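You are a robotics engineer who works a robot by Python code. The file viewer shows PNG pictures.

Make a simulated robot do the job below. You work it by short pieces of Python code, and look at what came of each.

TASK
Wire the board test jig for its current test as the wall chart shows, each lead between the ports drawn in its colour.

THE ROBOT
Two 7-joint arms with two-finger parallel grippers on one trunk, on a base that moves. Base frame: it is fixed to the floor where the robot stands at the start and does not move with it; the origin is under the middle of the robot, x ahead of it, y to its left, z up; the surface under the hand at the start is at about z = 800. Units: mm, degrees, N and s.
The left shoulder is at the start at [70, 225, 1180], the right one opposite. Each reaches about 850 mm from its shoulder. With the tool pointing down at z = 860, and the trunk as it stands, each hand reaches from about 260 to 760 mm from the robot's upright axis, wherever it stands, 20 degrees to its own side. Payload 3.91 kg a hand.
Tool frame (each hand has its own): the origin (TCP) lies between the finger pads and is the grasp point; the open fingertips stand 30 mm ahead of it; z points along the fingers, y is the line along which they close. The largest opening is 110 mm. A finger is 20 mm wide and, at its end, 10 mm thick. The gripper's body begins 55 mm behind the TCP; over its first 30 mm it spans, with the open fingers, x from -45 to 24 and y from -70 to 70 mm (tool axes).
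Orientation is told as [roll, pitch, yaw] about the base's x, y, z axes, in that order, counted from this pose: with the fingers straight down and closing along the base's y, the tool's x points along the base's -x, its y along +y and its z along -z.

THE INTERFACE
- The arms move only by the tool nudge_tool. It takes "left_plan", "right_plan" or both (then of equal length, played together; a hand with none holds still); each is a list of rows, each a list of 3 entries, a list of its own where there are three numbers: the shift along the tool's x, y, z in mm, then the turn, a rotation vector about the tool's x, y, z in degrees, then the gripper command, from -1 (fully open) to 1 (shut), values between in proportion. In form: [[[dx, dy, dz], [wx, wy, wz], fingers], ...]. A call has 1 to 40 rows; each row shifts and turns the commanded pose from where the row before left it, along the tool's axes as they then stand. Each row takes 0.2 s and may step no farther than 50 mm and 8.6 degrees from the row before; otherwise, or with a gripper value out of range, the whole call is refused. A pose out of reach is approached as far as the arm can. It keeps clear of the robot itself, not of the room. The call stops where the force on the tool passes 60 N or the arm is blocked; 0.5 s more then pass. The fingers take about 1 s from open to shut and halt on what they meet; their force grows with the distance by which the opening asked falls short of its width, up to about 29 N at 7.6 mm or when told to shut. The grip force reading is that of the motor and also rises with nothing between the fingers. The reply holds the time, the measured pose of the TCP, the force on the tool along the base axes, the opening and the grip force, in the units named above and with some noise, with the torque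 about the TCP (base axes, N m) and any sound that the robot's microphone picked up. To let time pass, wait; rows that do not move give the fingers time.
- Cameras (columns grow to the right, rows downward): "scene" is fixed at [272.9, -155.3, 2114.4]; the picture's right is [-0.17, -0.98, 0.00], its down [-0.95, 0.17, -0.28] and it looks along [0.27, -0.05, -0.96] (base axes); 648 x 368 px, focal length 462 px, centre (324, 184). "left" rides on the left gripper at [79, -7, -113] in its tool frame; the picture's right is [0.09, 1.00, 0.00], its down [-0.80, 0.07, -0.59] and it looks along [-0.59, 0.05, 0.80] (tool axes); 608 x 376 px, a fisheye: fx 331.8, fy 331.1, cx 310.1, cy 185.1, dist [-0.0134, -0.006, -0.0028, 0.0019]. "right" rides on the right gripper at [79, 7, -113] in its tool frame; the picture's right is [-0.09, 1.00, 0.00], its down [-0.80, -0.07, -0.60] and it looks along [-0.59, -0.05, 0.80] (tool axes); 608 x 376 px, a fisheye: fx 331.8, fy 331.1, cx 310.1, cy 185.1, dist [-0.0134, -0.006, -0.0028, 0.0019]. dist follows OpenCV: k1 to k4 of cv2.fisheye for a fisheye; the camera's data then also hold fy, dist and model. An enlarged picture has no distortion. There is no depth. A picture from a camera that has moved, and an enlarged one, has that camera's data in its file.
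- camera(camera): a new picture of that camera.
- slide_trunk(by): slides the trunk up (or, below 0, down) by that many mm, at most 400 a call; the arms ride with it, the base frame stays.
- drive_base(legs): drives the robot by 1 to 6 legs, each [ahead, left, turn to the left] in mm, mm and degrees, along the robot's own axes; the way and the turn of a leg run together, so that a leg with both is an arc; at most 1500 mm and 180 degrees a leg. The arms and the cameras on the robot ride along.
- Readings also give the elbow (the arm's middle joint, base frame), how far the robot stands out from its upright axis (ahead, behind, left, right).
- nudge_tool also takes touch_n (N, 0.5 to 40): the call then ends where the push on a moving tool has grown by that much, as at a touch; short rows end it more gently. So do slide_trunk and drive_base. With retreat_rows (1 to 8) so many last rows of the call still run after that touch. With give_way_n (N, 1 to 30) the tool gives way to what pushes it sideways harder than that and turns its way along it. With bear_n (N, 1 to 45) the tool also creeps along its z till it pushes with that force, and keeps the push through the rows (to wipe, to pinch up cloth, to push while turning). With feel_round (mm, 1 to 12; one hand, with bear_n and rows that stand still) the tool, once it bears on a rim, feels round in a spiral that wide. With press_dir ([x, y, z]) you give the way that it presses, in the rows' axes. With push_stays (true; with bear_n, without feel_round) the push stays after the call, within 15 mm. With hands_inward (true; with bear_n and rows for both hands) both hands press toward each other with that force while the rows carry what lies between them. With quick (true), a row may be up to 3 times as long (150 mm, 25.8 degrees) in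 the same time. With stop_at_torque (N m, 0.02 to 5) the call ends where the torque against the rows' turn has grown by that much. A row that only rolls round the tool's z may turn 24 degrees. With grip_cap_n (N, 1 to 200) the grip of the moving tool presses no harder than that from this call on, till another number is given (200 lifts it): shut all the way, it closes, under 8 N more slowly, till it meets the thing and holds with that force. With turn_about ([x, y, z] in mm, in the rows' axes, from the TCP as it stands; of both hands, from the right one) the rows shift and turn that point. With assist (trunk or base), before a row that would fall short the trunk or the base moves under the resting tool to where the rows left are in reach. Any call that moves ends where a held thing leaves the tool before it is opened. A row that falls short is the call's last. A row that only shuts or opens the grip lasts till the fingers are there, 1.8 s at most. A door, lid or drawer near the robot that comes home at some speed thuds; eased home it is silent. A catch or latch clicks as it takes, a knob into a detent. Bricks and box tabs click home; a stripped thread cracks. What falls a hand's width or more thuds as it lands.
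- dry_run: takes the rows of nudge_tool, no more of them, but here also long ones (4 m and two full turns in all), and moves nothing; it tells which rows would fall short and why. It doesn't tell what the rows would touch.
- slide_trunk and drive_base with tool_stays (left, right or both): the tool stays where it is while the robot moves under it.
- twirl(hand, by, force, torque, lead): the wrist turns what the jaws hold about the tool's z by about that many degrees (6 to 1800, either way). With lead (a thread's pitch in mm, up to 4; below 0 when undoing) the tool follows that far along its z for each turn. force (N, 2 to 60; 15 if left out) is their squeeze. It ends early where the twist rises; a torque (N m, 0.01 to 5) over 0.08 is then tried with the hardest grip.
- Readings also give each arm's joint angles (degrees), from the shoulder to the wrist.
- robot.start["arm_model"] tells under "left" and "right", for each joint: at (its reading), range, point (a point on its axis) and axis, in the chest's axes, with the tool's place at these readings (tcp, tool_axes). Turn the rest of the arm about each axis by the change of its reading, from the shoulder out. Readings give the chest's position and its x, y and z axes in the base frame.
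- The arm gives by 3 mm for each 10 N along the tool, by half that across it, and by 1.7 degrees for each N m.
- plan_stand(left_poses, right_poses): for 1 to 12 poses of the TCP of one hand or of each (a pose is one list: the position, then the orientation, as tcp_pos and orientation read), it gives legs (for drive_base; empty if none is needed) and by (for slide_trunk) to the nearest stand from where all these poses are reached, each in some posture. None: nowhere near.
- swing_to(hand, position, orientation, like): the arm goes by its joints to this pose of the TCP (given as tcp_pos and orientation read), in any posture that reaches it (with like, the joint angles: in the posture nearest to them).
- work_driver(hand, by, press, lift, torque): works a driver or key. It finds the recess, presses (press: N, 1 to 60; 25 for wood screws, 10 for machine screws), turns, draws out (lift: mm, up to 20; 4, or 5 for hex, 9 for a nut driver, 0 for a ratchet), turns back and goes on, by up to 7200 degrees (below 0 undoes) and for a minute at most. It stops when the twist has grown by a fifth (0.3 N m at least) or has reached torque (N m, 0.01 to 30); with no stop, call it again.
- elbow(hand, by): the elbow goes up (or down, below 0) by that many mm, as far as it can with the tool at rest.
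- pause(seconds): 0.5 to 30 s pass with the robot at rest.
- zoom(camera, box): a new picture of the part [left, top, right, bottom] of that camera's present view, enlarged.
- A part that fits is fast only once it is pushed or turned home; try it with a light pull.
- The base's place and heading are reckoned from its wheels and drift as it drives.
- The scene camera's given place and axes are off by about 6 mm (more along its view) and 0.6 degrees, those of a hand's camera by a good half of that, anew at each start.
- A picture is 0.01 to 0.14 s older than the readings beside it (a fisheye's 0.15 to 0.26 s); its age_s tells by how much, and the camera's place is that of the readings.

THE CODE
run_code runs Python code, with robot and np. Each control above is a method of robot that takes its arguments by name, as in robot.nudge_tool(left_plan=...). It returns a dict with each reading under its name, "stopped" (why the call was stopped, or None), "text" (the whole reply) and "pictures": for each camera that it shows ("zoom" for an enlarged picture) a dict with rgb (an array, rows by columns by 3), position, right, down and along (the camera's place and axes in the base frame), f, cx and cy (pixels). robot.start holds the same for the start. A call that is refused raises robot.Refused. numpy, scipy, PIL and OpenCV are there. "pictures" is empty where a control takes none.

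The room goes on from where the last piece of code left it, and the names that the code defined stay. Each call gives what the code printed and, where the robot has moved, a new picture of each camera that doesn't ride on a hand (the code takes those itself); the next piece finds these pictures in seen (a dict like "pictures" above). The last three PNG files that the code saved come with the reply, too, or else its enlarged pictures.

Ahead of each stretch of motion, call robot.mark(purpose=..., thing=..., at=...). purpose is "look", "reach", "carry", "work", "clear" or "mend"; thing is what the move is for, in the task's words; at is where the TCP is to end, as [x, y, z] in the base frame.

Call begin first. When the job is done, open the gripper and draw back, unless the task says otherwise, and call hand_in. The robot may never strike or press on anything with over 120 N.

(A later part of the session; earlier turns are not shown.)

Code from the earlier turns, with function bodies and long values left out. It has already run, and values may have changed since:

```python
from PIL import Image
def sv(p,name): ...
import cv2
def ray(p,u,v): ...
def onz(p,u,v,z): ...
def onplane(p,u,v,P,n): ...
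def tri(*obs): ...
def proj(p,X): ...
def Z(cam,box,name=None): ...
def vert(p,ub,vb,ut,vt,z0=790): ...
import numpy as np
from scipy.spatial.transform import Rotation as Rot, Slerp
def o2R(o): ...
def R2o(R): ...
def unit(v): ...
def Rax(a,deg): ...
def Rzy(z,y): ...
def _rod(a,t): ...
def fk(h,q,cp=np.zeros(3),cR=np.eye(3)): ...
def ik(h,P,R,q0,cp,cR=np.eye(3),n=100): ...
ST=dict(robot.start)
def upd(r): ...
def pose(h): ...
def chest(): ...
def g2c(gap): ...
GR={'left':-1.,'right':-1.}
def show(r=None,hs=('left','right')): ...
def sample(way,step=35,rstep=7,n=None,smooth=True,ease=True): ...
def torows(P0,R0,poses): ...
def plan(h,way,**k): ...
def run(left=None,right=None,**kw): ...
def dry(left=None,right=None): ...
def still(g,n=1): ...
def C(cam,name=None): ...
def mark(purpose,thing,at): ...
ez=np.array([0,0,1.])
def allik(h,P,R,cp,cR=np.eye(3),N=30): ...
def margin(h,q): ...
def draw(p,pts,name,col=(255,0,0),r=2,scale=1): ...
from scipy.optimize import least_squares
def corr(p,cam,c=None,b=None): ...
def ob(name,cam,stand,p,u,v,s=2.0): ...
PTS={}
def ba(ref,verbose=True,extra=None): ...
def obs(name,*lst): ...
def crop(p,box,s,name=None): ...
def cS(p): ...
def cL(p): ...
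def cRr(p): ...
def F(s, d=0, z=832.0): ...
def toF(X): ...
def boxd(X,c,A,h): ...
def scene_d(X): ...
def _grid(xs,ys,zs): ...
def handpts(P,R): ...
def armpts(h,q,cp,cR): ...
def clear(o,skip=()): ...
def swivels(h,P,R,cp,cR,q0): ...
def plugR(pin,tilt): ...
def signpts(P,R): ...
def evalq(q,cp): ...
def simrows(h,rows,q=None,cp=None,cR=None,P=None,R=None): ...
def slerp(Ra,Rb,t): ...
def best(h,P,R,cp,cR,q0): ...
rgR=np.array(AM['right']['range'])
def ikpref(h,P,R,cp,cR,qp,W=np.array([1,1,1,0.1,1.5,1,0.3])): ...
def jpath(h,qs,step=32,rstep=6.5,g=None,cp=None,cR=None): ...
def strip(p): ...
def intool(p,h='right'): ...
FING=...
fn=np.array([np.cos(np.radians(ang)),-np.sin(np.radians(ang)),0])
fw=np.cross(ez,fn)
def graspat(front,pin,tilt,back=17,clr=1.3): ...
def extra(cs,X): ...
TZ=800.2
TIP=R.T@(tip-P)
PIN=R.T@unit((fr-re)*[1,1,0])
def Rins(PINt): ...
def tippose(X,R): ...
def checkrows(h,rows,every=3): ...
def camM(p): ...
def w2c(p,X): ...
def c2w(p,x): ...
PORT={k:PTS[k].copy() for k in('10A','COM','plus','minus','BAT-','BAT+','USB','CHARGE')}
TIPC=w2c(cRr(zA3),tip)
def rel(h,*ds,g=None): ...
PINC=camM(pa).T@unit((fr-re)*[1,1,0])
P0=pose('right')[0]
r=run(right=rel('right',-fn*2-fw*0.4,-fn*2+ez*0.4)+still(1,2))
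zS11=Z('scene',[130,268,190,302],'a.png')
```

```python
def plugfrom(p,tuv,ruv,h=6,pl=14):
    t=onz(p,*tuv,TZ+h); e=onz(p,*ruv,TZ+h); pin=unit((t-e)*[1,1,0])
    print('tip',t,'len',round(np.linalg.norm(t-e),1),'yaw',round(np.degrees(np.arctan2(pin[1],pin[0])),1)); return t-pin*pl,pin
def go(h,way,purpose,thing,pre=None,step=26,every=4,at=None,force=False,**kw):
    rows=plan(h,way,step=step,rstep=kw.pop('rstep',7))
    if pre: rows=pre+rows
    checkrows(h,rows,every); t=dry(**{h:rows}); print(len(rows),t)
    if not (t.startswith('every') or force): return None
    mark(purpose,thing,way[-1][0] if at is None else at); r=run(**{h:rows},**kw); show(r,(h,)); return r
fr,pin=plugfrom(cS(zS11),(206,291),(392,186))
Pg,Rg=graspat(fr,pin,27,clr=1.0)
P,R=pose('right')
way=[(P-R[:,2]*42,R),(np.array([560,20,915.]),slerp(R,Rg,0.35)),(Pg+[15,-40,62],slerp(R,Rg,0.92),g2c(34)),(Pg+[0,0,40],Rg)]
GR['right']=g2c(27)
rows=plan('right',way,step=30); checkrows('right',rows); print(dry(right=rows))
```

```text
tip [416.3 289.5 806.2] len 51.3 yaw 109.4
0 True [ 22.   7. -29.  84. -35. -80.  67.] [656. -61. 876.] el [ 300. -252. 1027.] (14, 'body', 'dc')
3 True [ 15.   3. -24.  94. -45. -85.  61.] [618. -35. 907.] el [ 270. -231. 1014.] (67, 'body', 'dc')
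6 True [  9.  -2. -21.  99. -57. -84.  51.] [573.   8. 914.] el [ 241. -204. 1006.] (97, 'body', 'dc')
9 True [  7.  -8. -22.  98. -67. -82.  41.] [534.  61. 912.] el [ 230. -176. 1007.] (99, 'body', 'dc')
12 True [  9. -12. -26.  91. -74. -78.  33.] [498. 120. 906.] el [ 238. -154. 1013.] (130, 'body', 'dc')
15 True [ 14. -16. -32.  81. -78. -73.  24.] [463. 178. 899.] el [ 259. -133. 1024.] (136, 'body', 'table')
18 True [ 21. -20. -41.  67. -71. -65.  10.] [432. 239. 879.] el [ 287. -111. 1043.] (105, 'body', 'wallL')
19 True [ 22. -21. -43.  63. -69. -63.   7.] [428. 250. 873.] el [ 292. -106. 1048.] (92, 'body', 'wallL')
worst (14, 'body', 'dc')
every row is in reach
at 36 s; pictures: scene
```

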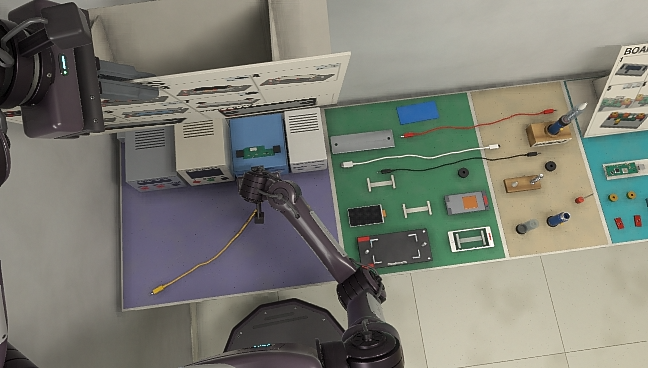

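```python
DB=np.array([57,44,0.])
way=[(P-R[:,2]*42,R),(np.array([540,10,915.]),slerp(R,Rg,0.35)),(Pg-DB+[15,-35,62],slerp(R,Rg,0.92),g2c(34)),(Pg-DB+[0,0,42],Rg)]
rows=plan('right',way+[(Pg-DB,Rg)],step=30); print(dry(right=rows))
mark('clear','yellow lead',P-R[:,2]*42)
r=run(right=still(g2c(27))); show(r,('right',))
zP=Z('right',[270,120,370,220],'b.png')
r=go('right',way,'reach','yellow lead, second plug',step=30,at=Pg)
if r and not r['stopped']:
    r=upd(robot.drive_base(legs=[[57,44,0]])); show(r); print(r['text'].split('\n')[-3:])
    zG=Z('right',[250,40,380,170],'a.png')
```

```text
right hand would fall short: row 11, 12, 13, 14, 15, 16, 17, 18, 19 (row 11: the arm would meet the robot's body; short by 22.0 mm and 6.0 degrees; another posture of the arm reaches the last pose; with assist the robot looks for a place from which the rows are in reach)
t 37.1 stopped None base [102.3, 0.5, -0.1] chest [107.1, -1.5, 1299.0]
right [661.8, -63.2, 861.3] [-0.2, -20.4, -2.9] F [0.6, -0.5, -0.1] T [-0.01, 0.0, -0.01] gap 26.9 gf 0.0 
   q [22.5, 8.0, -30.9, 81.7, -34.3, -77.7, 67.1] el [302.8, -259.2, 1028.2]
0 True [ 21.   7. -29.  84. -36. -80.  67.] [653. -62. 876.] el [ 298. -253. 1028.] (17, 'body', 'dc')
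4 True [ 11.   2. -22.  99. -50. -85.  58.] [592. -27. 910.] el [ 249. -227. 1009.] (94, 'body', 'dc')
8 True [  2.  -6. -19. 105. -66. -85.  43.] [522.  26. 915.] el [ 201. -185. 1003.] (119, 'body', 'dc')
12 True [ -2. -13. -22. 101. -79. -83.  32.] [459.  91. 907.] el [ 183. -150. 1008.] (144, 'body', 'table')
16 False [ -5. -21. -26.  94. -82. -86.  11.] [397. 157. 897.] el [ 165. -109. 1022.] (134, 'body', 'table')
19 True [  2. -19. -36.  82. -76. -77.   4.] [369. 205. 876.] el [ 201. -118. 1020.] (113, 'body', 'table')
worst (17, 'body', 'dc')
20 right hand would fall short: row 11, 12, 13, 14, 15, 16, 17, 18, 19, 20 (row 11: the arm would meet the robot's body; short by 21.0 mm and 6.0 degrees; another posture of the arm reaches the last pose; with assist the robot looks for a place from which the rows are in reach)
at 37 s; pictures: scene, b.png
```

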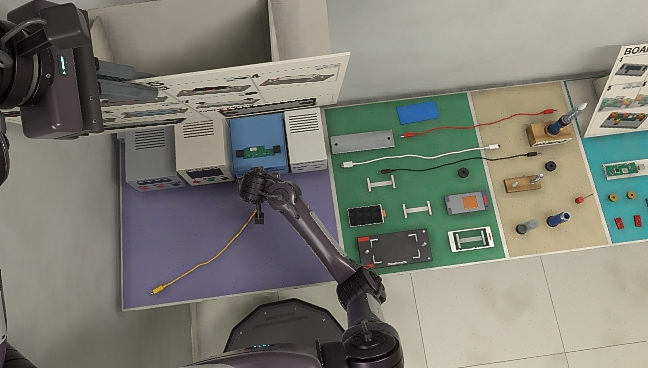

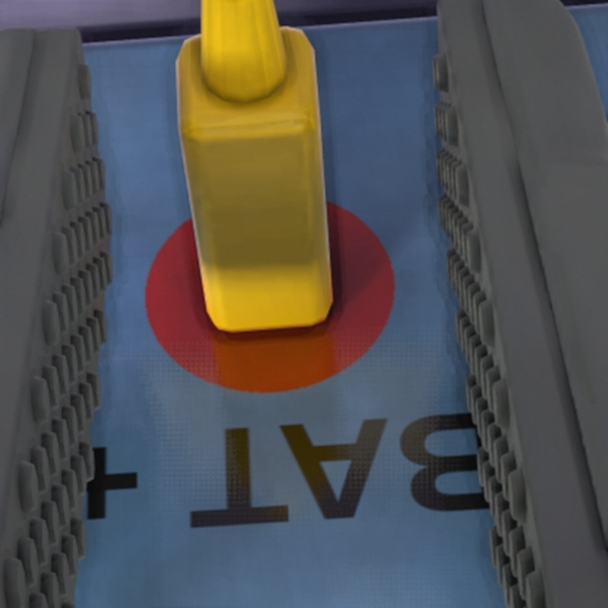

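```python
P,R=pose('right')
way=[(P-R[:,2]*42,R),(np.array([575,25,915.]),slerp(R,Rg,0.35)),(Pg+[25,-40,62],slerp(R,Rg,0.92),g2c(34)),(Pg+[0,0,40],Rg)]
t=dry(right=plan('right',way+[(Pg,Rg),(Pg+[10,-5,30],Rg)],step=30)); print(t)
if t.startswith('every'):
    r=go('right',way,'reach','yellow lead, second plug',step=30,at=Pg)
    zG=Z('right',[250,40,380,170],'a.png')
```

```text
every row is in reach
0 True [ 21.   7. -29.  84. -36. -80.  67.] [653. -61. 876.] el [ 298. -253. 1028.] (17, 'body', 'dc')
4 True [ 14.   1. -23.  95. -49. -84.  57.] [607. -18. 910.] el [ 265. -222. 1013.] (78, 'body', 'dc')
8 True [ 10.  -7. -21.  96. -64. -82.  44.] [558.  46. 915.] el [ 243. -182. 1010.] (81, 'body', 'dc')
12 True [ 12. -12. -26.  88. -74. -77.  33.] [508. 123. 906.] el [ 250. -154. 1017.] (121, 'body', 'dc')
16 True [ 18. -17. -35.  75. -78. -70.  20.] [457. 200. 896.] el [ 276. -126. 1035.] (133, 'body', 'table')
19 True [ 22. -20. -43.  63. -69. -63.   7.] [426. 249. 874.] el [ 291. -108. 1049.] (94, 'body', 'wallL')
worst (17, 'body', 'dc')
20 every row is in reach
t 43.0 stopped None base [102.3, 0.5, -0.1] chest [107.5, 1.4, 1299.3]
right [427.7, 249.6, 874.3] [0.0, -26.9, 109.1] F [0.2, 0.2, -0.2] T [0.03, -0.02, 0.02] gap 33.0 gf 0.1 
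   q [47.8, -12.0, -77.0, 65.2, -65.8, -27.2, 38.1] el [390.7, -146.2, 1109.3]
at 43 s; pictures: scene, a.png
```

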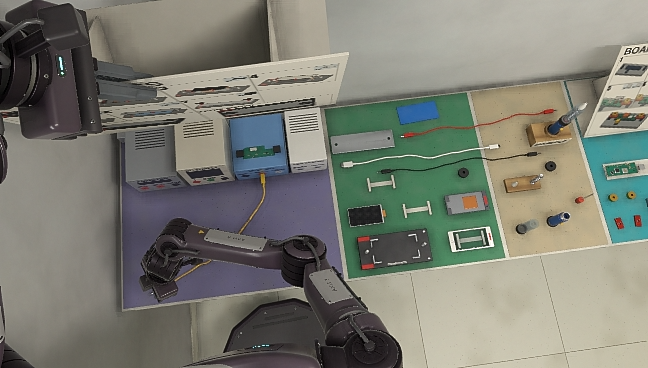

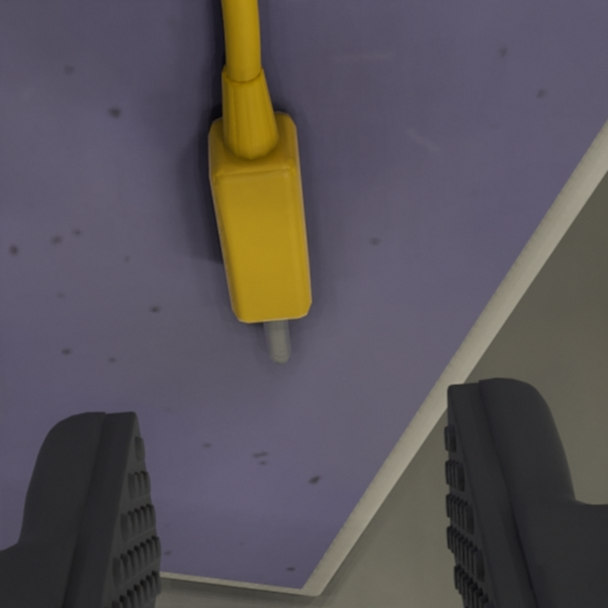

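```python
T0=FING[0][0]
def toolfrom(p):
    Mt=camM(T0); u,s,vt=np.linalg.svd(camM(p)@Mt.T); R=u@vt
    return np.array(p['position'])-R@T0['position'],R
def pick(z,tuv,ruv,tilt,thing,back=17,clr=1.0,h=6,pl=14,gap=28):
    fr,pin=plugfrom(cRr(z),tuv,ruv,h,pl); Pg,Rg=graspat(fr,pin,tilt,back,clr)
    Pp,Rp=toolfrom(z); P,R=pose('right'); d=Pg-Pp; d[2]=Pg[2]-(0.7*P[2]+0.3*Pp[2]); print('pic-read',Pp-P,'shift',d)
    Pt=P+d
    rows=plan('right',[(Pt+[0,0,14],Rg,g2c(gap+2)),(Pt,Rg,g2c(gap))],step=13)+still(1)
    t=dry(right=rows); print(t)
    if t.startswith('every'):
        mark('reach',thing,Pt); r=run(right=rows); show(r,('right',))
        return Z('right',[250,90,380,220],'a.png')
zH=pick(zG,(280.5,358),(241.5,73),27,'yellow lead, second plug')
```

```text
tip [417.9 287.4 806.2] len 50.3 yaw 109.6
pic-read [ 2.2 -3.7  0.2] shift [  3.   -0.6 -41.9]
every row is in reach
t 44.9 stopped None base [102.3, 0.5, -0.1] chest [107.4, 1.4, 1299.3]
right [434.9, 247.9, 834.5] [0.2, -27.1, 109.3] F [0.3, -1.0, -0.1] T [0.0, 0.0, -0.01] gap 9.9 gf 29.5 
   q [46.2, -13.0, -79.6, 57.9, -60.2, -24.2, 31.0] el [384.8, -142.5, 1100.1]
at 45 s; pictures: scene, a.png
```

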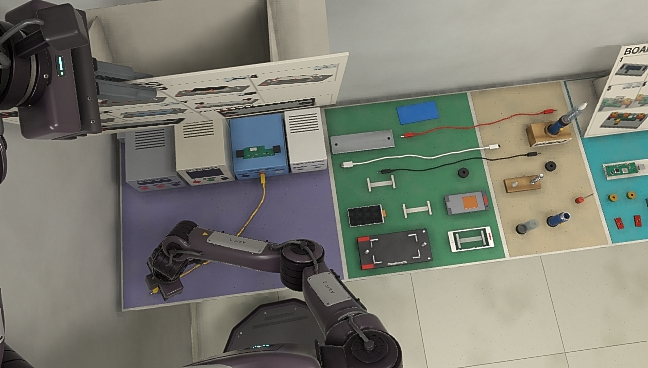

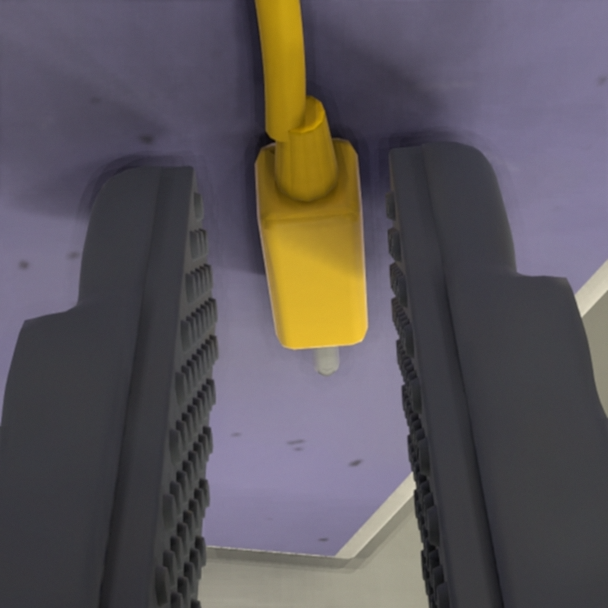

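```python
zH=Z('right',[250,90,380,220],'a.png'); print(zH['age_s'],toolfrom(zH)[0],pose('right')[0])
```

```text
0.247 [435.7 247.1 835.3] [434.9 247.9 834.5]
at 45 s; pictures: a.png
```

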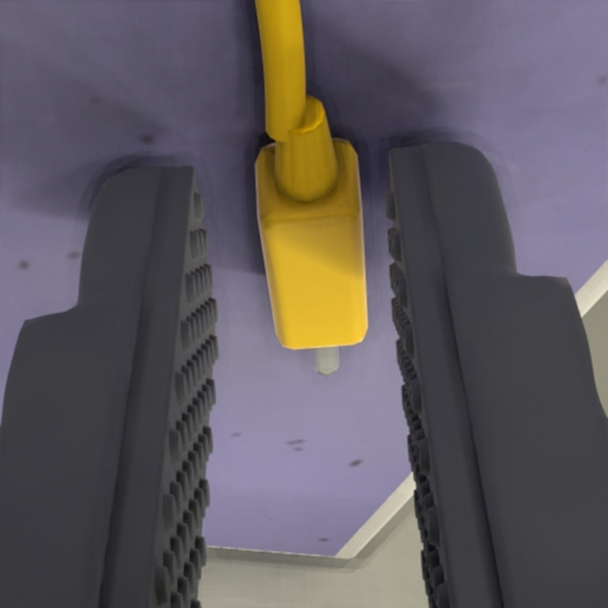

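```python
def settle(s=0.5):
    r=upd(robot.pause(seconds=s)); return r
r=settle(); show(r,('right',))
zH=Z('right',[250,90,380,220],'a.png'); print(zH['age_s'],toolfrom(zH)[0],pose('right')[0])
```

```text
t 45.4 stopped None base [102.3, 0.5, -0.1] chest [107.4, 1.4, 1299.3]
right [434.9, 247.9, 834.5] [0.2, -27.1, 109.3] F [-0.2, -0.1, 0.6] T [0.01, 0.02, -0.02] gap 9.8 gf 29.4 
   q [46.2, -13.0, -79.6, 57.9, -60.2, -24.3, 31.0] el [384.8, -142.5, 1100.1]
0.255 [435.8 247.1 835.4] [434.9 247.9 834.5]
at 45 s; pictures: scene, a.png
```

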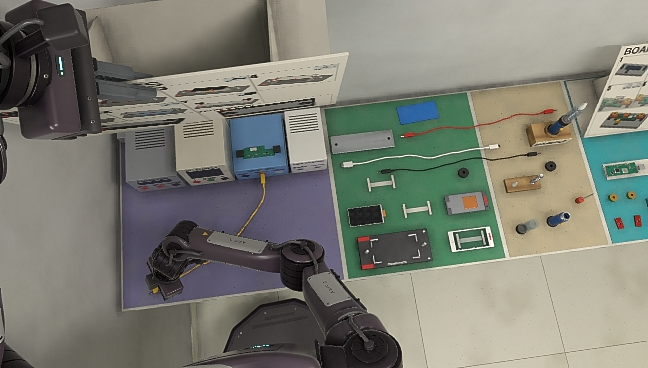

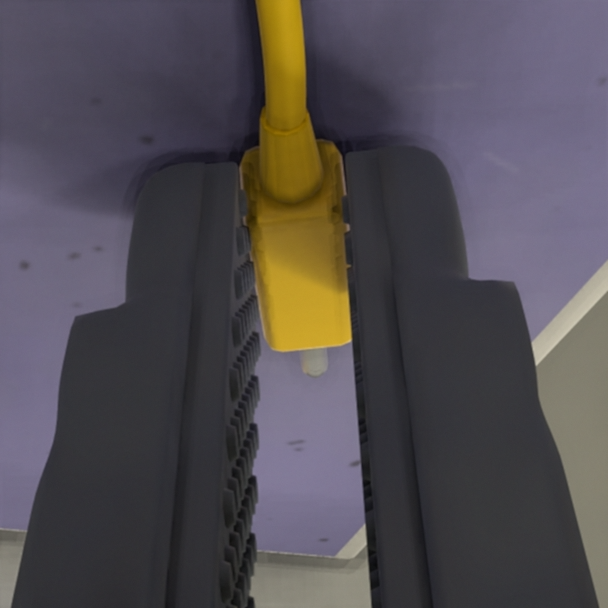

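```python
def held(z,tuv,fuv,ruv,h=6,top=12):
    global TIP,PIN,TIPC,PINC
    Pp,Rp=toolfrom(z); P,R=pose('right'); p=cRr(z); p['position']=p['position']+[0,0,(P[2]-Pp[2])*0.5]; Pp=Pp+[0,0,(P[2]-Pp[2])*0.5]
    tip=onz(p,*tuv,TZ+h); fr=onz(p,*fuv,TZ+top); re=onz(p,*ruv,TZ+top); pin=unit((fr-re)*[1,1,0])
    TIP=Rp.T@(tip-Pp); PIN=Rp.T@pin; TIPC=w2c(p,tip); PINC=camM(p).T@pin
    print('TIP',TIP,'PIN',PIN.round(3).tolist(),'body',np.linalg.norm(fr-re).round(1),'tip-front',((tip-fr)@pin).round(1))
held(zH,(314,372),(310,349),(296,224))
PIN[1]=0
Ri=Rins(PIN); P,R=pose('right')
Pp=tippose(PORT['COM']-fn*30,Ri)-DB; print(Pp,R2o(Ri))
way=[(P+[12,-10,28],slerp(R,Ri,0.08)),(np.array([500,185,885.]),slerp(R,Ri,0.6)),(Pp,Ri)]
r=go('right',way,'carry','yellow lead to COM',step=24,at=Pp+DB)
if r and not r['stopped']:
    r=upd(robot.drive_base(legs=[[57,44,0]])); show(r); print(r['text'].split('\n')[-3:]); settle()
    zP=Z('right',[260,120,380,240],'a.png'); R9=C('right','b.png')
```

```text
TIP [-28.3   0.2  46.9] PIN [-0.89, -0.004, 0.457] body 25.2 tip-front 16.1
[570.9 137.8 865.2] [ -0.  -27.2  -3.2]
0 True [ 46. -11. -78.  61. -61. -26.  34.] [436. 247. 845.] el [ 385. -143. 1101.] (82, 'body', 'table')
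4 True [ 42.  -4. -74.  76. -57. -41.  56.] [462. 223. 872.] el [ 376. -184. 1081.] (108, 'body', 'table')
8 True [ 37.  -1. -71.  83. -51. -58.  74.] [487. 198. 882.] el [ 358. -200. 1064.] (119, 'body', 'table')
12 True [ 34.  -1. -69.  82. -41. -71.  86.] [522. 172. 880.] el [ 347. -198. 1056.] (116, 'body', 'table')
16 True [ 34.  -4. -67.  75. -30. -80.  97.] [564. 144. 868.] el [ 348. -184. 1059.] (105, 'body', 'table')
17 True [ 35.  -4. -67.  74. -29. -80.  98.] [569. 141. 867.] el [ 349. -181. 1059.] (104, 'body', 'table')
worst (82, 'body', 'table')
18 every row is in reach
t 50.1 stopped None base [102.3, 0.5, -0.1] chest [107.5, 1.0, 1298.9]
right [569.6, 137.6, 863.8] [0.0, -27.0, -2.8] F [0.0, -0.3, 0.3] T [0.02, 0.02, -0.05] gap 9.8 gf 28.7 
   q [33.8, -4.0, -67.0, 74.2, -26.0, -80.5, 95.0] el [344.5, -185.9, 1055.6]
t 51.8 stopped None base [159.2, 44.1, -0.1] chest [168.8, 46.2, 1298.5]
left [602.6, 42.2, 1669.6] [-18.2, 28.1, 78.5] F [0.1, 0.4, -1.7] T [0.1, 0.23, 0.01] gap 2.8 gf 29.0 
   q [165.3, -1.1, -137.2, 35.8, -21.6, 103.5, -77.1] el [321.9, 248.3, 1580.4]
right [630.4, 183.1, 861.2] [0.0, -26.8, -2.8] F [-0.1, -0.2, 0.5] T [-0.04, 0.0, -0.02] gap 9.8 gf 29.0 
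   q [33.9, -4.1, -67.1, 74.2, -25.9, -80.5, 95.0] el [405.2, -145.0, 1057.4]
['stands out: [492.0, 265.0, 293.0, 282.0]', 'chest position: [168.8, 46.2, 1298.5]', 'chest axes: [[1.0, -0.0012, -0.0062], [0.0012, 1.0, -0.002], [0.0062, 0.002, 1.0]]']
at 53 s; pictures: scene, a.png, b.png
```

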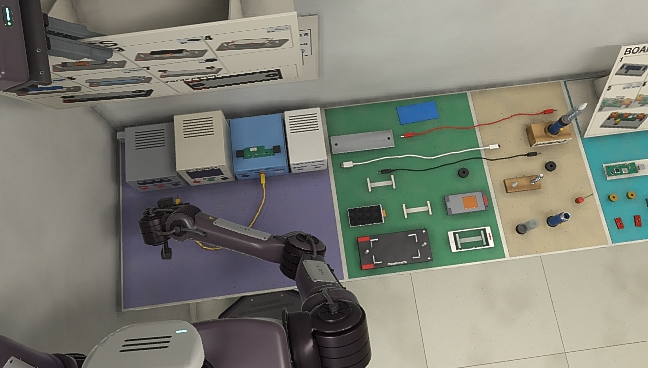

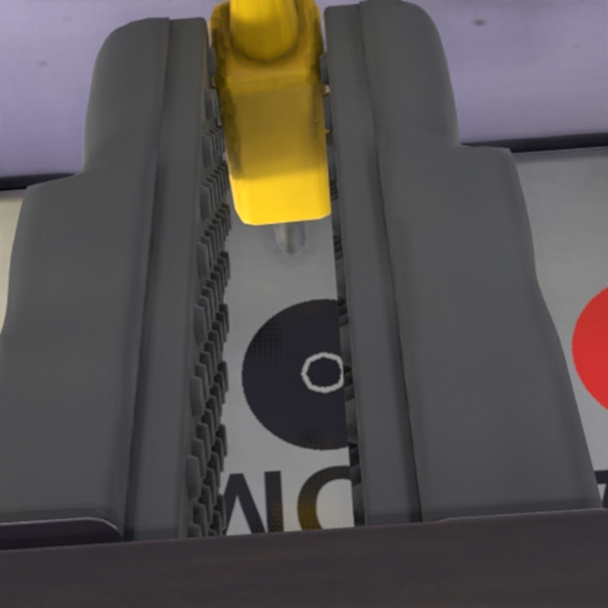

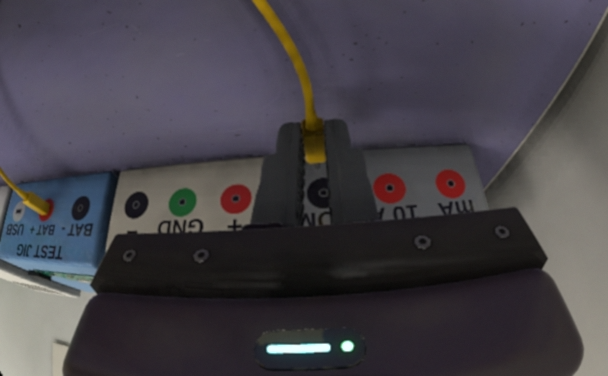

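```python
def projN(p,X):
    d=np.asarray(X,float)-p['position']; x,y,z=d@p['right'],d@p['down'],d@p['along']
    return p['cx']+p['f']*x/z, p['cy']+p.get('fy',p['f'])*y/z
PORT['GND']=(PORT['plus']+PORT['minus'])/2; PORT['mA']=PORT['10A']+(PORT['10A']-PORT['COM']); PORT['DATA']=PTS['DATA'].copy()
ang=np.degrees(np.arctan2(*(PORT['10A']-PORT['CHARGE'])[:2])); fn=np.array([np.cos(np.radians(ang)),-np.sin(np.radians(ang)),0]); fw=np.cross(ez,fn); FA=np.c_[fn,fw,ez]
print(ang,{k:toF(v).round(1).tolist() for k,v in PORT.items()})
def rectify(p,c,half=16,sc=10):
    g=np.arange(-half*sc,half*sc+1)/sc; a,b=np.meshgrid(g,g)
    X=c+a[...,None]*(-fw)+b[...,None]*(-ez); u,v=projN(p,X)
    return cv2.remap(p['rgb'],u.astype(np.float32),v.astype(np.float32),cv2.INTER_CUBIC)
def findholes(names,full,half=16,sc=10):
    out={}; tiles=[]
    g=np.arange(-35,36)/sc; a,b=np.meshgrid(g,g); rr=np.hypot(a,b)
    T=(np.exp(-((rr-2.45)/0.35)**2)-0.6*(rr<1.9)).astype(np.float32)
    for n in names:
        u,v=proj(cRr(full),PORT[n]); l=np.clip(u-50,0,508); t=np.clip(v-50,0,276)
        z=Z('right',[l,t,l+100,t+100]); p=cRr(z); im=rectify(p,PORT[n],half,sc)
        m=cv2.matchTemplate(im.min(2).astype(np.float32),T,cv2.TM_CCOEFF_NORMED); _,mx,_,loc=cv2.minMaxLoc(m)
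        x,y=loc[0]+35,loc[1]+35; X=PORT[n]-fw*(x/sc-half)-ez*(y/sc-half)
        out[n]=(w2c(p,X),mx); cv2.circle(im,(x,y),36,(0,255,255),1); cv2.putText(im,'%s %.2f'%(n,mx),(3,14),0,0.5,(255,255,0)); tiles.append(cv2.resize(im,None,fx=.6,fy=.6,interpolation=cv2.INTER_AREA))
    Image.fromarray(np.hstack(tiles)).save('c.png'); return out
def campose(full,H,thr=0.5):
    p=cRr(full); M=camM(p); use=[n for n in H if H[n][1]>thr]
    def res(x):
        M2=Rot.from_rotvec(np.radians(x[3:])).as_matrix()@M; o=p['position']+x[:3]; r=[]
        for n in use:
            d=unit(M2@H[n][0]); w=PORT[n]-o; r+=list((w-d*(w@d))/0.3)
        return np.r_[r,x[:3]/4,x[3:]/0.25]
    s=least_squares(res,np.zeros(6)); x=s.x; M2=Rot.from_rotvec(np.radians(x[3:])).as_matrix()@M
    print('cam fix',np.round(x,2).tolist(),use,'res',(np.linalg.norm(s.fun[:-6].reshape(-1,3),axis=1)*0.3).round(2).tolist())
    return p['position']+x[:3],M2
H=findholes(['minus','GND','plus','COM','10A','mA'],R9)
o,M=campose(R9,H); tipw=o+M@TIPC; print(toF(tipw)-toF(PORT['COM']),FA.T@(M@PINC),proj(cRr(zP),c2w(cRr(zP),TIPC)))
```

```text
3.4170842501612535 {'10A': [290.2, -0.5, 836.4], 'COM': [246.8, -0.5, 836.4], 'plus': [187.6, -0.3, 836.5], 'minus': [108.0, -0.4, 836.4], 'BAT-': [48.0, -0.4, 836.4], 'BAT+': [0.0, 0.0, 836.4], 'USB': [-47.6, -0.3, 836.4], 'CHARGE': [-159.2, -0.5, 836.1], 'GND': [147.8, -0.4, 836.4], 'mA': [333.5, -0.4, 836.4], 'DATA': [-108.8, 0.6, 836.9]}
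cam fix [0.2, -1.24, 0.01, -0.26, 0.01, -0.09] ['minus', 'GND', 'plus', 'COM', '10A', 'mA'] res [0.03, 0.13, 0.19, 0.46, 0.04, 0.28]
[-2.8 29.4 -1.9] [ 1.  0. -0.] [289.4 247.4]
at 53 s; pictures: c.png
```

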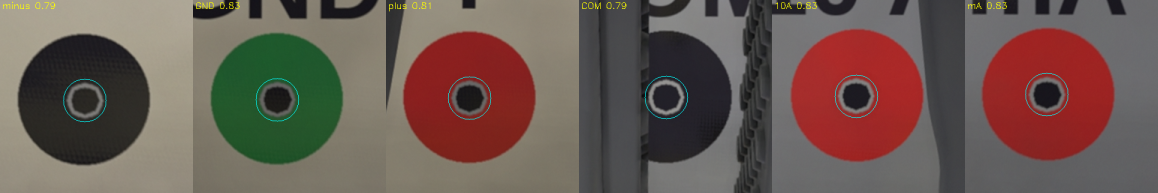

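```python
def measure(port,names):
    full=C('right'); H=findholes(names,full); o,M=campose(full,H); tipw=o+M@TIPC
    X=PORT[port]
    if port in H and H[port][1]>0.6:
        d=M@H[port][0]; X=o+d*((PORT[port]-o)@fn)/(d@fn)
    e=toF(tipw)-toF(X); print('tip - hole (s,d,z)',e.round(2).tolist(),'pin',(FA.T@(M@PINC)).round(3).tolist())
    z=Z('right',[270,120,370,220]); im=z['rgb'].copy(); u,v=proj(cRr(z),c2w(cRr(z),TIPC)); cv2.circle(im,(int(u),int(v)),3,(0,255,0),1)
    u,v=proj(cRr(z),c2w(cRr(z),TIPC+PINC*e[1])); cv2.circle(im,(int(u),int(v)),3,(0,255,255),1); Image.fromarray(im).save('a.png')
    return e
def closein(e,thing,to=4):
    d=-fw*e[0]-ez*e[2]; a=fn*(e[1]-to); n=max(2,int(np.ceil(np.linalg.norm(a)/9)))
    mark('carry',thing,pose('right')[0]+d+a)
    w=np.ones(n); w[-1]=0.6; w/=w.sum(); w2=np.ones(n); w2[-1]=0.2; w2/=w2.sum()
    r=run(right=rel('right',*[a*w[i]+d*w2[i] for i in range(n)])); settle(); show(None,('right',)); return r
e=measure('COM',['minus','GND','plus','COM','10A','mA'])
closein(e,'yellow lead to COM')
e=measure('COM',['minus','GND','plus','COM','10A','mA'])
```

```text
cam fix [0.2, -1.24, 0.01, -0.26, 0.01, -0.09] ['minus', 'GND', 'plus', 'COM', '10A', 'mA'] res [0.03, 0.13, 0.19, 0.46, 0.04, 0.28]
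tip - hole (s,d,z) [-2.38, 29.44, -1.88] pin [1.0, 0.004, -0.004]
t 54.2 stopped None base [158.8, 43.8, -0.1] chest [164.3, 45.4, 1298.8]
right [655.1, 183.9, 865.2] [0.1, -27.1, -2.8] F [0.3, -0.2, -0.3] T [0.03, 0.01, 0.02] gap 9.8 gf 28.7 
   q [36.2, -5.9, -65.2, 69.0, -25.8, -77.9, 92.8] el [411.6, -135.5, 1062.9]
heard snap
cam fix [-0.64, -1.13, 0.29, -0.08, 0.0, -0.08] ['minus', 'GND', 'plus', 'COM', '10A', 'mA'] res [0.12, 0.14, 0.23, 0.33, 0.11, 0.2]
tip - hole (s,d,z) [-0.12, 4.6, 0.31] pin [1.0, 0.004, -0.004]
at 54 s; pictures: scene, c.png, a.png
```

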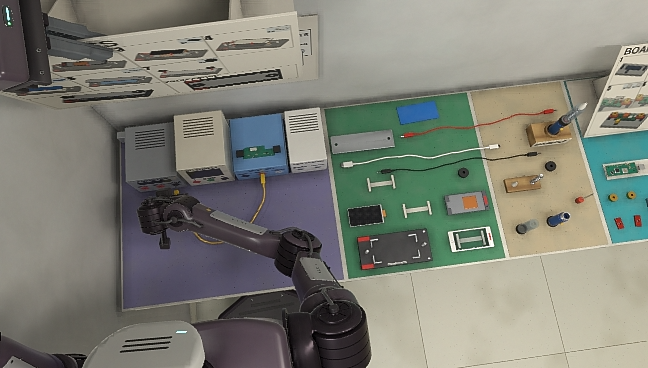

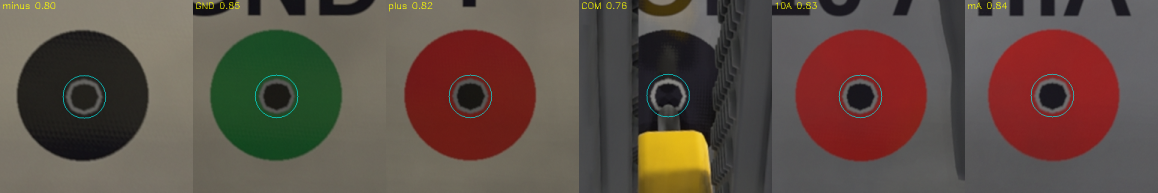

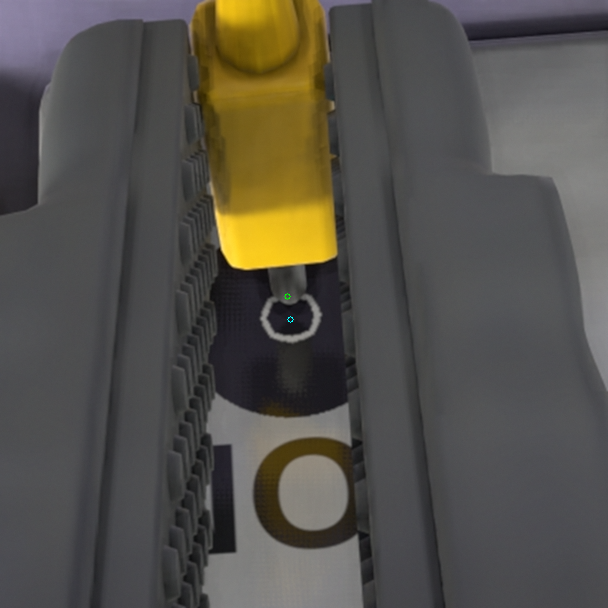

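```python
def upd(r):
    ST.pop('heard',None)
    for k,v in r.items():
        if k!='pictures': ST[k]=v
    return r
def push(e,thing,tn=20,depth=15):
    P0=pose('right')[0]; mark('work',thing,P0+fn*(e[1]+depth))
    n=int(np.ceil((e[1]+depth+11)/3))
    r=run(right=rel('right',-fw*e[0]-ez*e[2]+fn*1.5,*[fn*3]*n),touch_n=tn); show(r,('right',))
    print('went',toF(pose('right')[0])-toF(P0)); settle(); print(ST['right_wrist_force'],ST.get('heard'))
    return Z('right',[270,120,370,220],'a.png')
zP=push(e,'yellow lead into COM')
```

```text
t 57.0 stopped stopped in row 11 (right hand): the force on the tool changed by as much as was asked; the commanded pose now lies on the row's line, as far along as the tool got base [159.2, 43.8, -0.1] chest [164.0, 45.0, 1298.8]
right [673.4, 182.2, 864.9] [0.4, -26.4, -2.6] F [-2.3, 0.8, 0.9] T [0.0, 0.02, 0.02] gap 9.8 gf 29.3 
   q [37.6, -7.3, -63.1, 65.1, -25.9, -75.9, 90.5] el [420.0, -128.1, 1068.6]
heard snap
went [ -0.6 -18.4  -0.3]
[-1.3, 0.3, 0.9] None
at 57 s; pictures: scene, a.png
```

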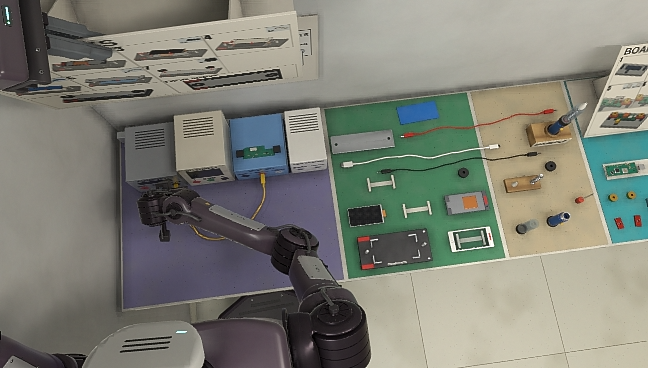

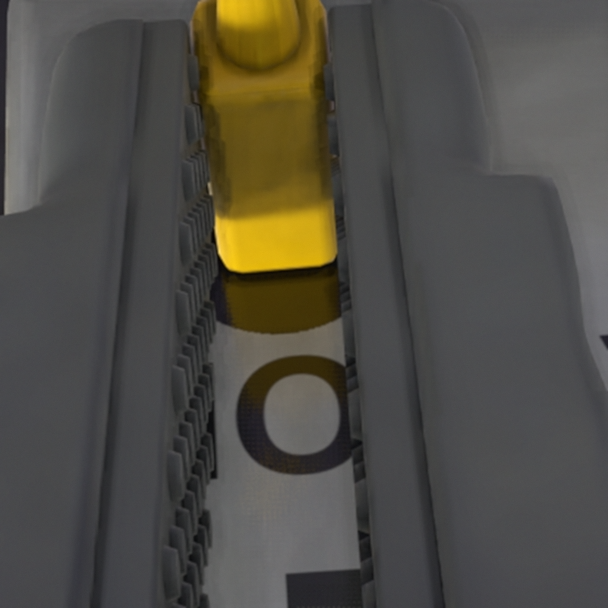

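```python
def pulltest(thing,mm=2.6):
    mark('work',thing+', light pull',pose('right')[0]-fn*1)
    r=run(right=rel('right',-fn*mm/2,-fn*mm/2)+still(1,3)); print('pull force',np.round(np.array(r['right_wrist_force'])@fn,1),r['right_wrist_force'],r.get('heard'))
    return Z('right',[270,120,370,220],'b.png')
pulltest('yellow lead in COM')
zK=Z('scene',[358,155,418,195],'a.png')
```

```text
pull force 3.8 [3.8, 0.3, -1.1] None
at 59 s; pictures: scene, b.png, a.png
```

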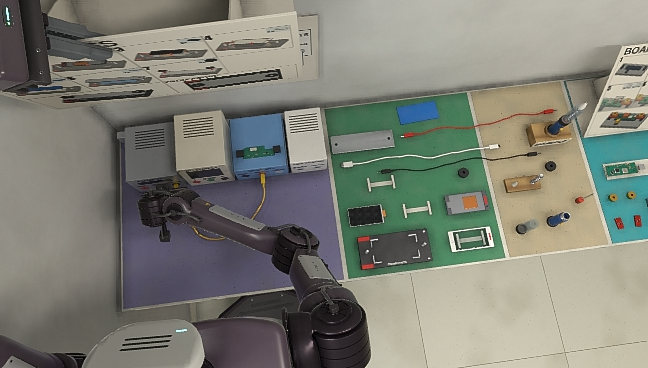

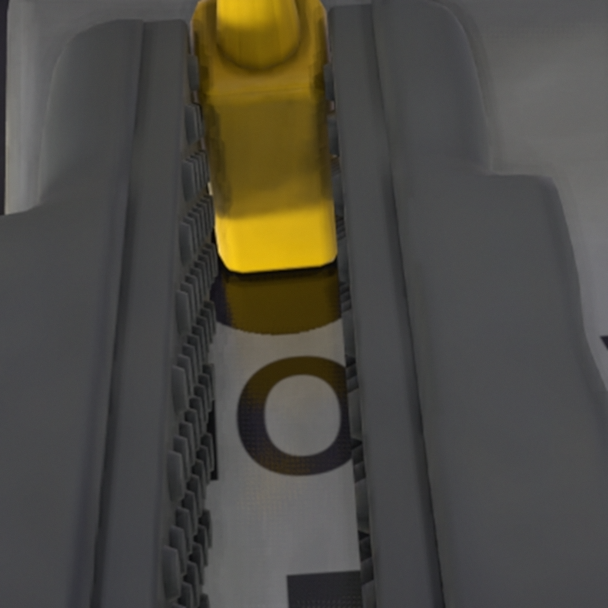

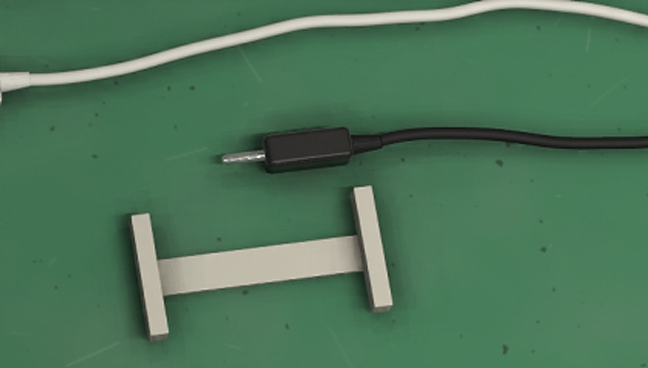

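```python
fr,pin=plugfrom(cS(zK),(221,159),(382,141.5))
Pg,Rg=graspat(fr,pin,27,back=12.5)
P,R=pose('right'); GR['right']=g2c(27)
def yawR(yaw,tilt): return plugR([np.cos(np.radians(yaw)),np.sin(np.radians(yaw)),0],tilt)
def pl(X,yaw,tilt,g=None):
    R=yawR(yaw,tilt); return (np.array(X,float)-R[:,2]*28,R,g)
wayA=[(P-R[:,2]*45,R),(np.array([590,60,930.]),slerp(R,Rg,0.15)),(np.array([580,-220,935.]),slerp(R,Rg,0.65)),(Pg+[-10,10,65],Rg,g2c(28)),(Pg+[0,0,40],Rg)]
wayB=[(Pg,Rg),pl([648,-440,900],82,27),pl([675,-470,1100],55,32),pl([685,-440,1275],25,42)]
wayC=[pl([600,-270,1275],0,42),pl([570,-120,1150],0,35),pl([600,20,950],-3,27),pl(PORT['minus']-fn*50,-3,27)]
rows=plan('right',wayA+wayB+wayC,step=45,rstep=8); checkrows('right',rows,3)
def longrows(h,way):
    P0,R0=pose(h); poses=[(np.array(w[0],float),w[1],GR[h]) for w in way]; return torows(P0,R0,poses)
print(dry(right=longrows('right',wayA+wayB+wayC)))
```

```text
tip [ 641.4 -396.9  806.2] len 52.1 yaw 85.7
0 True [ 36.  -6. -62.  70. -27. -80.  91.] [661. 185. 884.] el [ 415. -128. 1066.] (28, 'body', 'dc')
3 True [ 19.   8. -48. 102. -41. -88.  83.] [605.  95. 925.] el [ 343. -205. 1022.] (82, 'body', 'dc')
6 True [ -5.   0.  -7. 119. -70. -82.  53.] [584. -33. 934.] el [ 223. -177.  999.] (120, 'body', 'dc')
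9 False [ -5. -21.  31. 120. -82. -80.   3.] [ 579. -167.  937.] el [ 223.  -81. 1015.] (106, 'body', 'usb')
12 False [  18.  -18.   48.  106.    0. -113. -110.] [ 596. -297.  924.] el [ 334.  -98. 1028.] (105, 'body', 'usb')
15 False [  30.    5.   53.   73.   -0. -113. -131.] [ 627. -416.  892.] el [ 390. -221. 1047.] (127, 'body', 'table')
18 True [  34.   11.   53.   65.    0. -112. -131.] [ 642. -446.  901.] el [ 404. -250. 1064.] (137, 'body', 'table')
21 False [  40.    7.   56.   81.   -5. -113. -111.] [ 654. -466. 1032.] el [ 430. -230. 1079.] (138, 'body', 'wallB')
24 False [  48.    3.   55.   94.   -5. -113.  -90.] [ 664. -472. 1163.] el [ 462. -212. 1109.] (138, 'body', 'wallB')
27 False [  54.   -2.   49.  109.   -5. -113.  -64.] [ 660. -439. 1283.] el [ 484. -181. 1135.] (172, 'body', 'wallB')
30 False [  36.  -13.   33.  137.   -5. -113.  -38.] [ 609. -331. 1299.] el [ 420. -121. 1072.] (189, 'elbow', 'table')
33 False [  20.   -7.   11.  142.   -5. -113.   -9.] [ 569. -219. 1260.] el [ 354. -147. 1026.] (144, 'elbow', 'table')
36 False [   9.    8.  -15.  142.    0. -113.   17.] [ 554. -120. 1173.] el [ 300. -214. 1009.] (132, 'elbow', 'table')
39 True [   3.   10.  -28.  137.  -17. -109.   47.] [ 569.  -41. 1067.] el [ 265. -223. 1004.] (138, 'elbow', 'table')
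42 True [ 11.  15. -44. 116. -19. -95.  67.] [594.  25. 957.] el [ 303. -242. 1015.] (117, 'body', 'dc')
45 True [ 20.  16. -55.  97. -16. -80.  75.] [631.  45. 864.] el [ 344. -247. 1029.] (50, 'body', 'dc')
worst (28, 'body', 'dc')
right hand would fall short: row 10, 11, 12, 13 (row 10: joint 1, 5 at its end (1 is at the shoulder); short by 169.0 mm and 22.0 degrees; another posture of the arm reaches the last pose; with assist the robot looks for a place from which the rows are in reach)
at 59 s; pictures: scene
```

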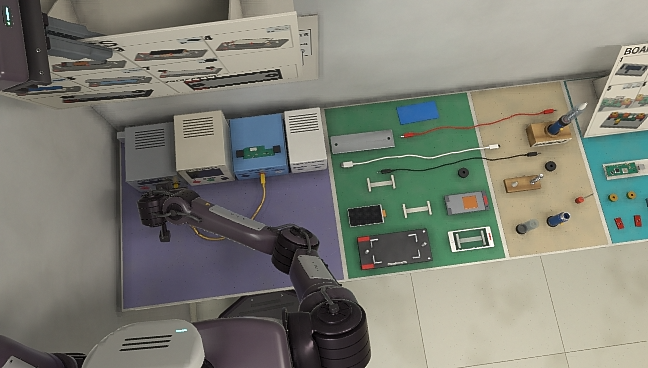

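```python
cp,cR=chest()
def freeik(X,qp,cp,yaw0=None,tilt0=27,wy=0.02,q2max=75):
    def res(q):
        p,Rc,_,_=fk('right',q,cp); Xp=p+Rc[:,2]*28
        pin=Rc@np.array([-0.89,0,0.457]); 
        m=np.maximum(0,25-np.minimum(q-rgR[:,0],rgR[:,1]-q))
        yaw=np.degrees(np.arctan2(pin[1],pin[0]))
        return np.r_[X-Xp,0.2*m,max(0,q[1]-q2max),0.02*(q-qp),3*Rc[2,1],2*pin[2],wy*(yaw-yaw0) if yaw0 is not None else 0]
    s=least_squares(res,qp,bounds=(rgR[:,0]+1,rgR[:,1]-1)); q=s.x; p,Rc,pts,_=fk('right',q,cp); pin=Rc@np.array([-0.89,0,0.457])
    return q,p+Rc[:,2]*28,np.degrees([np.arctan2(pin[1],pin[0]),np.arcsin(pin[2]),np.arcsin(Rc[2,1])]),pts[3]
qp=np.array([71,52,-118,40,-49,50,4.])
for X,y0 in (([648,-440,900],85),([670,-460,1100],70),([680,-450,1200],50),([680,-440,1275],40),([630,-330,1275],30),([580,-240,1275],20),([580,-150,1180],10),([590,-30,1030],0),([630,40,880],0)):
    q,Xp,a,el=freeik(np.array(X,float),qp,cp,y0); qp=q
    print(X,Xp.round(),q.round(),'m',round(margin('right',q)),'yaw/elev/roll',a.round(),'el',el.round())
```

```text
[648, -440, 900] [ 648. -440.  900.] [  85.   60. -122.   48.  -59.   54.    2.] m 25 yaw/elev/roll [82.  5. -0.] el [ 395. -430. 1277.]
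[670, -460, 1100] [ 670. -460. 1100.] [ 103.   75. -122.   50.  -60.   81.   15.] m 24 yaw/elev/roll [67. 39. -4.] el [ 326. -463. 1312.]
[680, -450, 1200] [ 680. -450. 1200.] [ 112.   75. -123.   49.  -60.   92.   26.] m 23 yaw/elev/roll [62. 53.  1.] el [ 323. -463. 1326.]
[680, -440, 1275] [ 680. -440. 1275.] [ 122.   76. -125.   51.  -61.   96.   35.] m 19 yaw/elev/roll [57. 59.  5.] el [ 316. -464. 1339.]
[630, -330, 1275] [ 630. -330. 1275.] [ 123.   76. -128.   70.  -61.  104.   38.] m 11 yaw/elev/roll [61. 64. 12.] el [ 311. -465. 1337.]
[580, -240, 1275] [ 580. -240. 1275.] [ 125.   76. -127.   87.  -62.  102.   42.] m 13 yaw/elev/roll [71. 61. 17.] el [ 311. -465. 1341.]
[580, -150, 1180] [ 580. -150. 1180.] [ 130.   75. -122.  109.  -60.   57.   59.] m 24 yaw/elev/roll [83. 24. 13.] el [ 311. -463. 1353.]
[590, -30, 1030] [ 590.  -30. 1030.] [ 111.   53. -119.  119.  -44.   16.   91.] m 25 yaw/elev/roll [71.  2.  9.] el [ 419. -406. 1362.]
[630, 40, 880] [630.  40. 880.] [  88.   31. -119.  105.  -34.  -15.  113.] m 28 yaw/elev/roll [45. -1.  6.] el [ 499. -316. 1281.]
at 59 s; pictures: none, as the robot has not moved
```

```python
def tractrix(way,free,L=395,every=6):
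    poses=sample([(w[0],w[1],0) for w in way],step=10,ease=False); f=np.array(free,float); out=[]; dirn=None
    for P,R,g in poses:
        c=P+R[:,2]*28-R@np.array([-0.89,0,0.457])*32; h=c[2]-806
        D=np.sqrt(max(L*L-h*h,0)); v=c[:2]-f; n=np.linalg.norm(v)
        if n>D: f=c[:2]-v/n*D; dirn=-v/n
        out.append((c,f.copy(),dirn))
    for c,f,dn in out[::every]+[out[-1]]: print('hand',c.round(),'free',f.round(),None if dn is None else round(np.degrees(np.arctan2(dn[1],dn[0]))))
    return out
wayB=[(Pg,Rg),pl([655,-420,900],85,30),pl([678,-300,1030],80,38),pl([672,-110,1120],70,42),pl([560,0,1130],65,42),pl([480,60,1090],55,38),pl([530,60,960],25,30),pl(PORT['minus']-fn*50,-3,27)]
o=tractrix(wayB,[615,-845])
print(dry(right=longrows('right',wayA+wayB)))
qp=np.array([71,52,-118,40,-49,50,4.])
for w in wayB:
    q,ok=ikpref('right',w[0],w[1],cp,cR,qp); qp=q; print(ok,q.round(),round(margin('right',q)),fk('right',q,cp,cR)[2][3].round())
```

```text
hand [ 639. -456.  818.] free [ 615. -845.] None
hand [ 648. -453.  876.] free [ 615. -840.] -95
hand [ 656. -427.  924.] free [ 619. -802.] -96
hand [ 663. -386.  967.] free [ 625. -744.] -96
hand [ 670. -344. 1010.] free [ 632. -680.] -96
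hand [ 670. -294. 1041.] free [ 640. -610.] -96
hand [ 667. -240. 1066.] free [ 646. -536.] -94
hand [ 664. -185. 1091.] free [ 650. -458.] -93
hand [ 655. -132. 1112.] free [ 653. -382.] -90
hand [ 612.  -91. 1116.] free [ 649. -333.] -81
hand [ 569.  -49. 1120.] free [ 636. -279.] -74
hand [ 524.  -12. 1112.] free [ 623. -242.] -67
hand [ 479.   22. 1091.] free [ 610. -217.] -61
hand [ 473.   37. 1049.] free [ 607. -211.] -60
hand [490.  43. 994.] free [ 607. -211.] -60
hand [515.  46. 944.] free [ 607. -211.] -60
hand [554.  45. 901.] free [ 607. -211.] -60
hand [594.  44. 858.] free [ 607. -211.] -60
hand [614.  44. 837.] free [ 607. -211.] -60
right hand would fall short: row 11, 12 (row 11: joint 4, 5 at its end (1 is at the shoulder); short by 54.0 mm and 6.0 degrees; another posture of the arm reaches the last pose; with assist the robot looks for a place from which the rows are in reach)
True [  72.   55. -117.   44.  -49.   47.    5.] 30 [ 408. -412. 1233.]
True [  89.   60. -124.   53.  -58.   50.    5.] 23 [ 397. -429. 1285.]
True [ 106.   70. -117.   81.  -61.   42.   28.] 23 [ 351. -453. 1326.]
True [ 109.   68. -105.  111.  -49.   24.   73.] 33 [ 355. -449. 1338.]
True [103.  66. -92. 138. -51.   3. 103.] 6 [ 371. -443. 1333.]
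False [ 77.  35. -69. 142. -82. -20. 135.] 2 [ 484. -335. 1251.]
True [  88.   19. -105.  127.  -73.  -41.  170.] 2 [ 522. -257. 1283.]
True [ 57.  17. -88.  89. -66. -56. 151.] 18 [ 479. -248. 1143.]
at 59 s; pictures: scene
```

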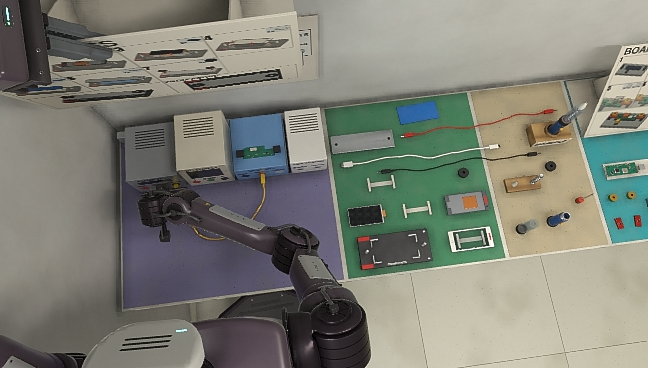

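```python
wayB=[(Pg,Rg),pl([655,-420,895],85,29),pl([676,-280,1000],80,33),pl([672,-70,1060],70,36),pl([560,10,1060],65,34),pl([485,130,1020],55,30),pl([540,95,925],25,28),pl(PORT['minus']-fn*50,-3,27)]
o=tractrix(wayB,[615,-845])
print(dry(right=longrows('right',wayA+wayB)))
qp=np.array([71,52,-118,40,-49,50,4.])
for w in wayB:
    q,ok=ikpref('right',w[0],w[1],cp,cR,qp); qp=q; print(ok,q.round(),round(margin('right',q)),fk('right',q,cp,cR)[2][3].round())
```

```text
hand [ 639. -456.  818.] free [ 615. -845.] None
hand [ 649. -453.  876.] free [ 615. -840.] -95
hand [ 657. -419.  918.] free [ 620. -795.] -96
hand [ 663. -370.  954.] free [ 626. -735.] -96
hand [ 669. -322.  989.] free [ 632. -670.] -96
hand [ 668. -266. 1009.] free [ 639. -604.] -95
hand [ 666. -208. 1025.] free [ 644. -536.] -94
hand [ 663. -150. 1041.] free [ 648. -467.] -93
hand [ 655.  -95. 1055.] free [ 650. -402.] -91
hand [ 606.  -61. 1056.] free [ 647. -364.] -82
hand [ 556.  -26. 1056.] free [ 638. -321.] -75
hand [ 521.   20. 1044.] free [ 624. -278.] -71
hand [ 489.   69. 1029.] free [ 608. -234.] -69
hand [ 473.  100. 1004.] free [ 597. -208.] -68
hand [497.  88. 953.] free [ 597. -208.] -68
hand [529.  75. 909.] free [ 597. -208.] -68
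hand [571.  59. 873.] free [ 597. -208.] -68
hand [614.  44. 837.] free [ 597. -208.] -68
hand [614.  44. 837.] free [ 597. -208.] -68
every row is in reach
True [  72.   55. -117.   44.  -49.   47.    5.] 30 [ 408. -412. 1233.]
True [  88.   60. -123.   53.  -57.   48.    5.] 24 [ 397. -429. 1284.]
True [ 103.   68. -117.   85.  -58.   35.   33.] 26 [ 359. -450. 1321.]
True [ 103.   59. -106.  110.  -48.   15.   77.] 34 [ 400. -425. 1333.]
True [ 97.  55. -97. 134. -53.  -5. 102.] 10 [ 417. -414. 1321.]
True [  97.   16. -100.  131.  -62.  -25.  145.] 13 [ 524. -244. 1334.]
True [  81.   13. -105.  116.  -71.  -42.  164.] 8 [ 524. -228. 1248.]
True [ 57.  17. -88.  89. -66. -56. 151.] 18 [ 479. -249. 1142.]
at 59 s; pictures: scene
```

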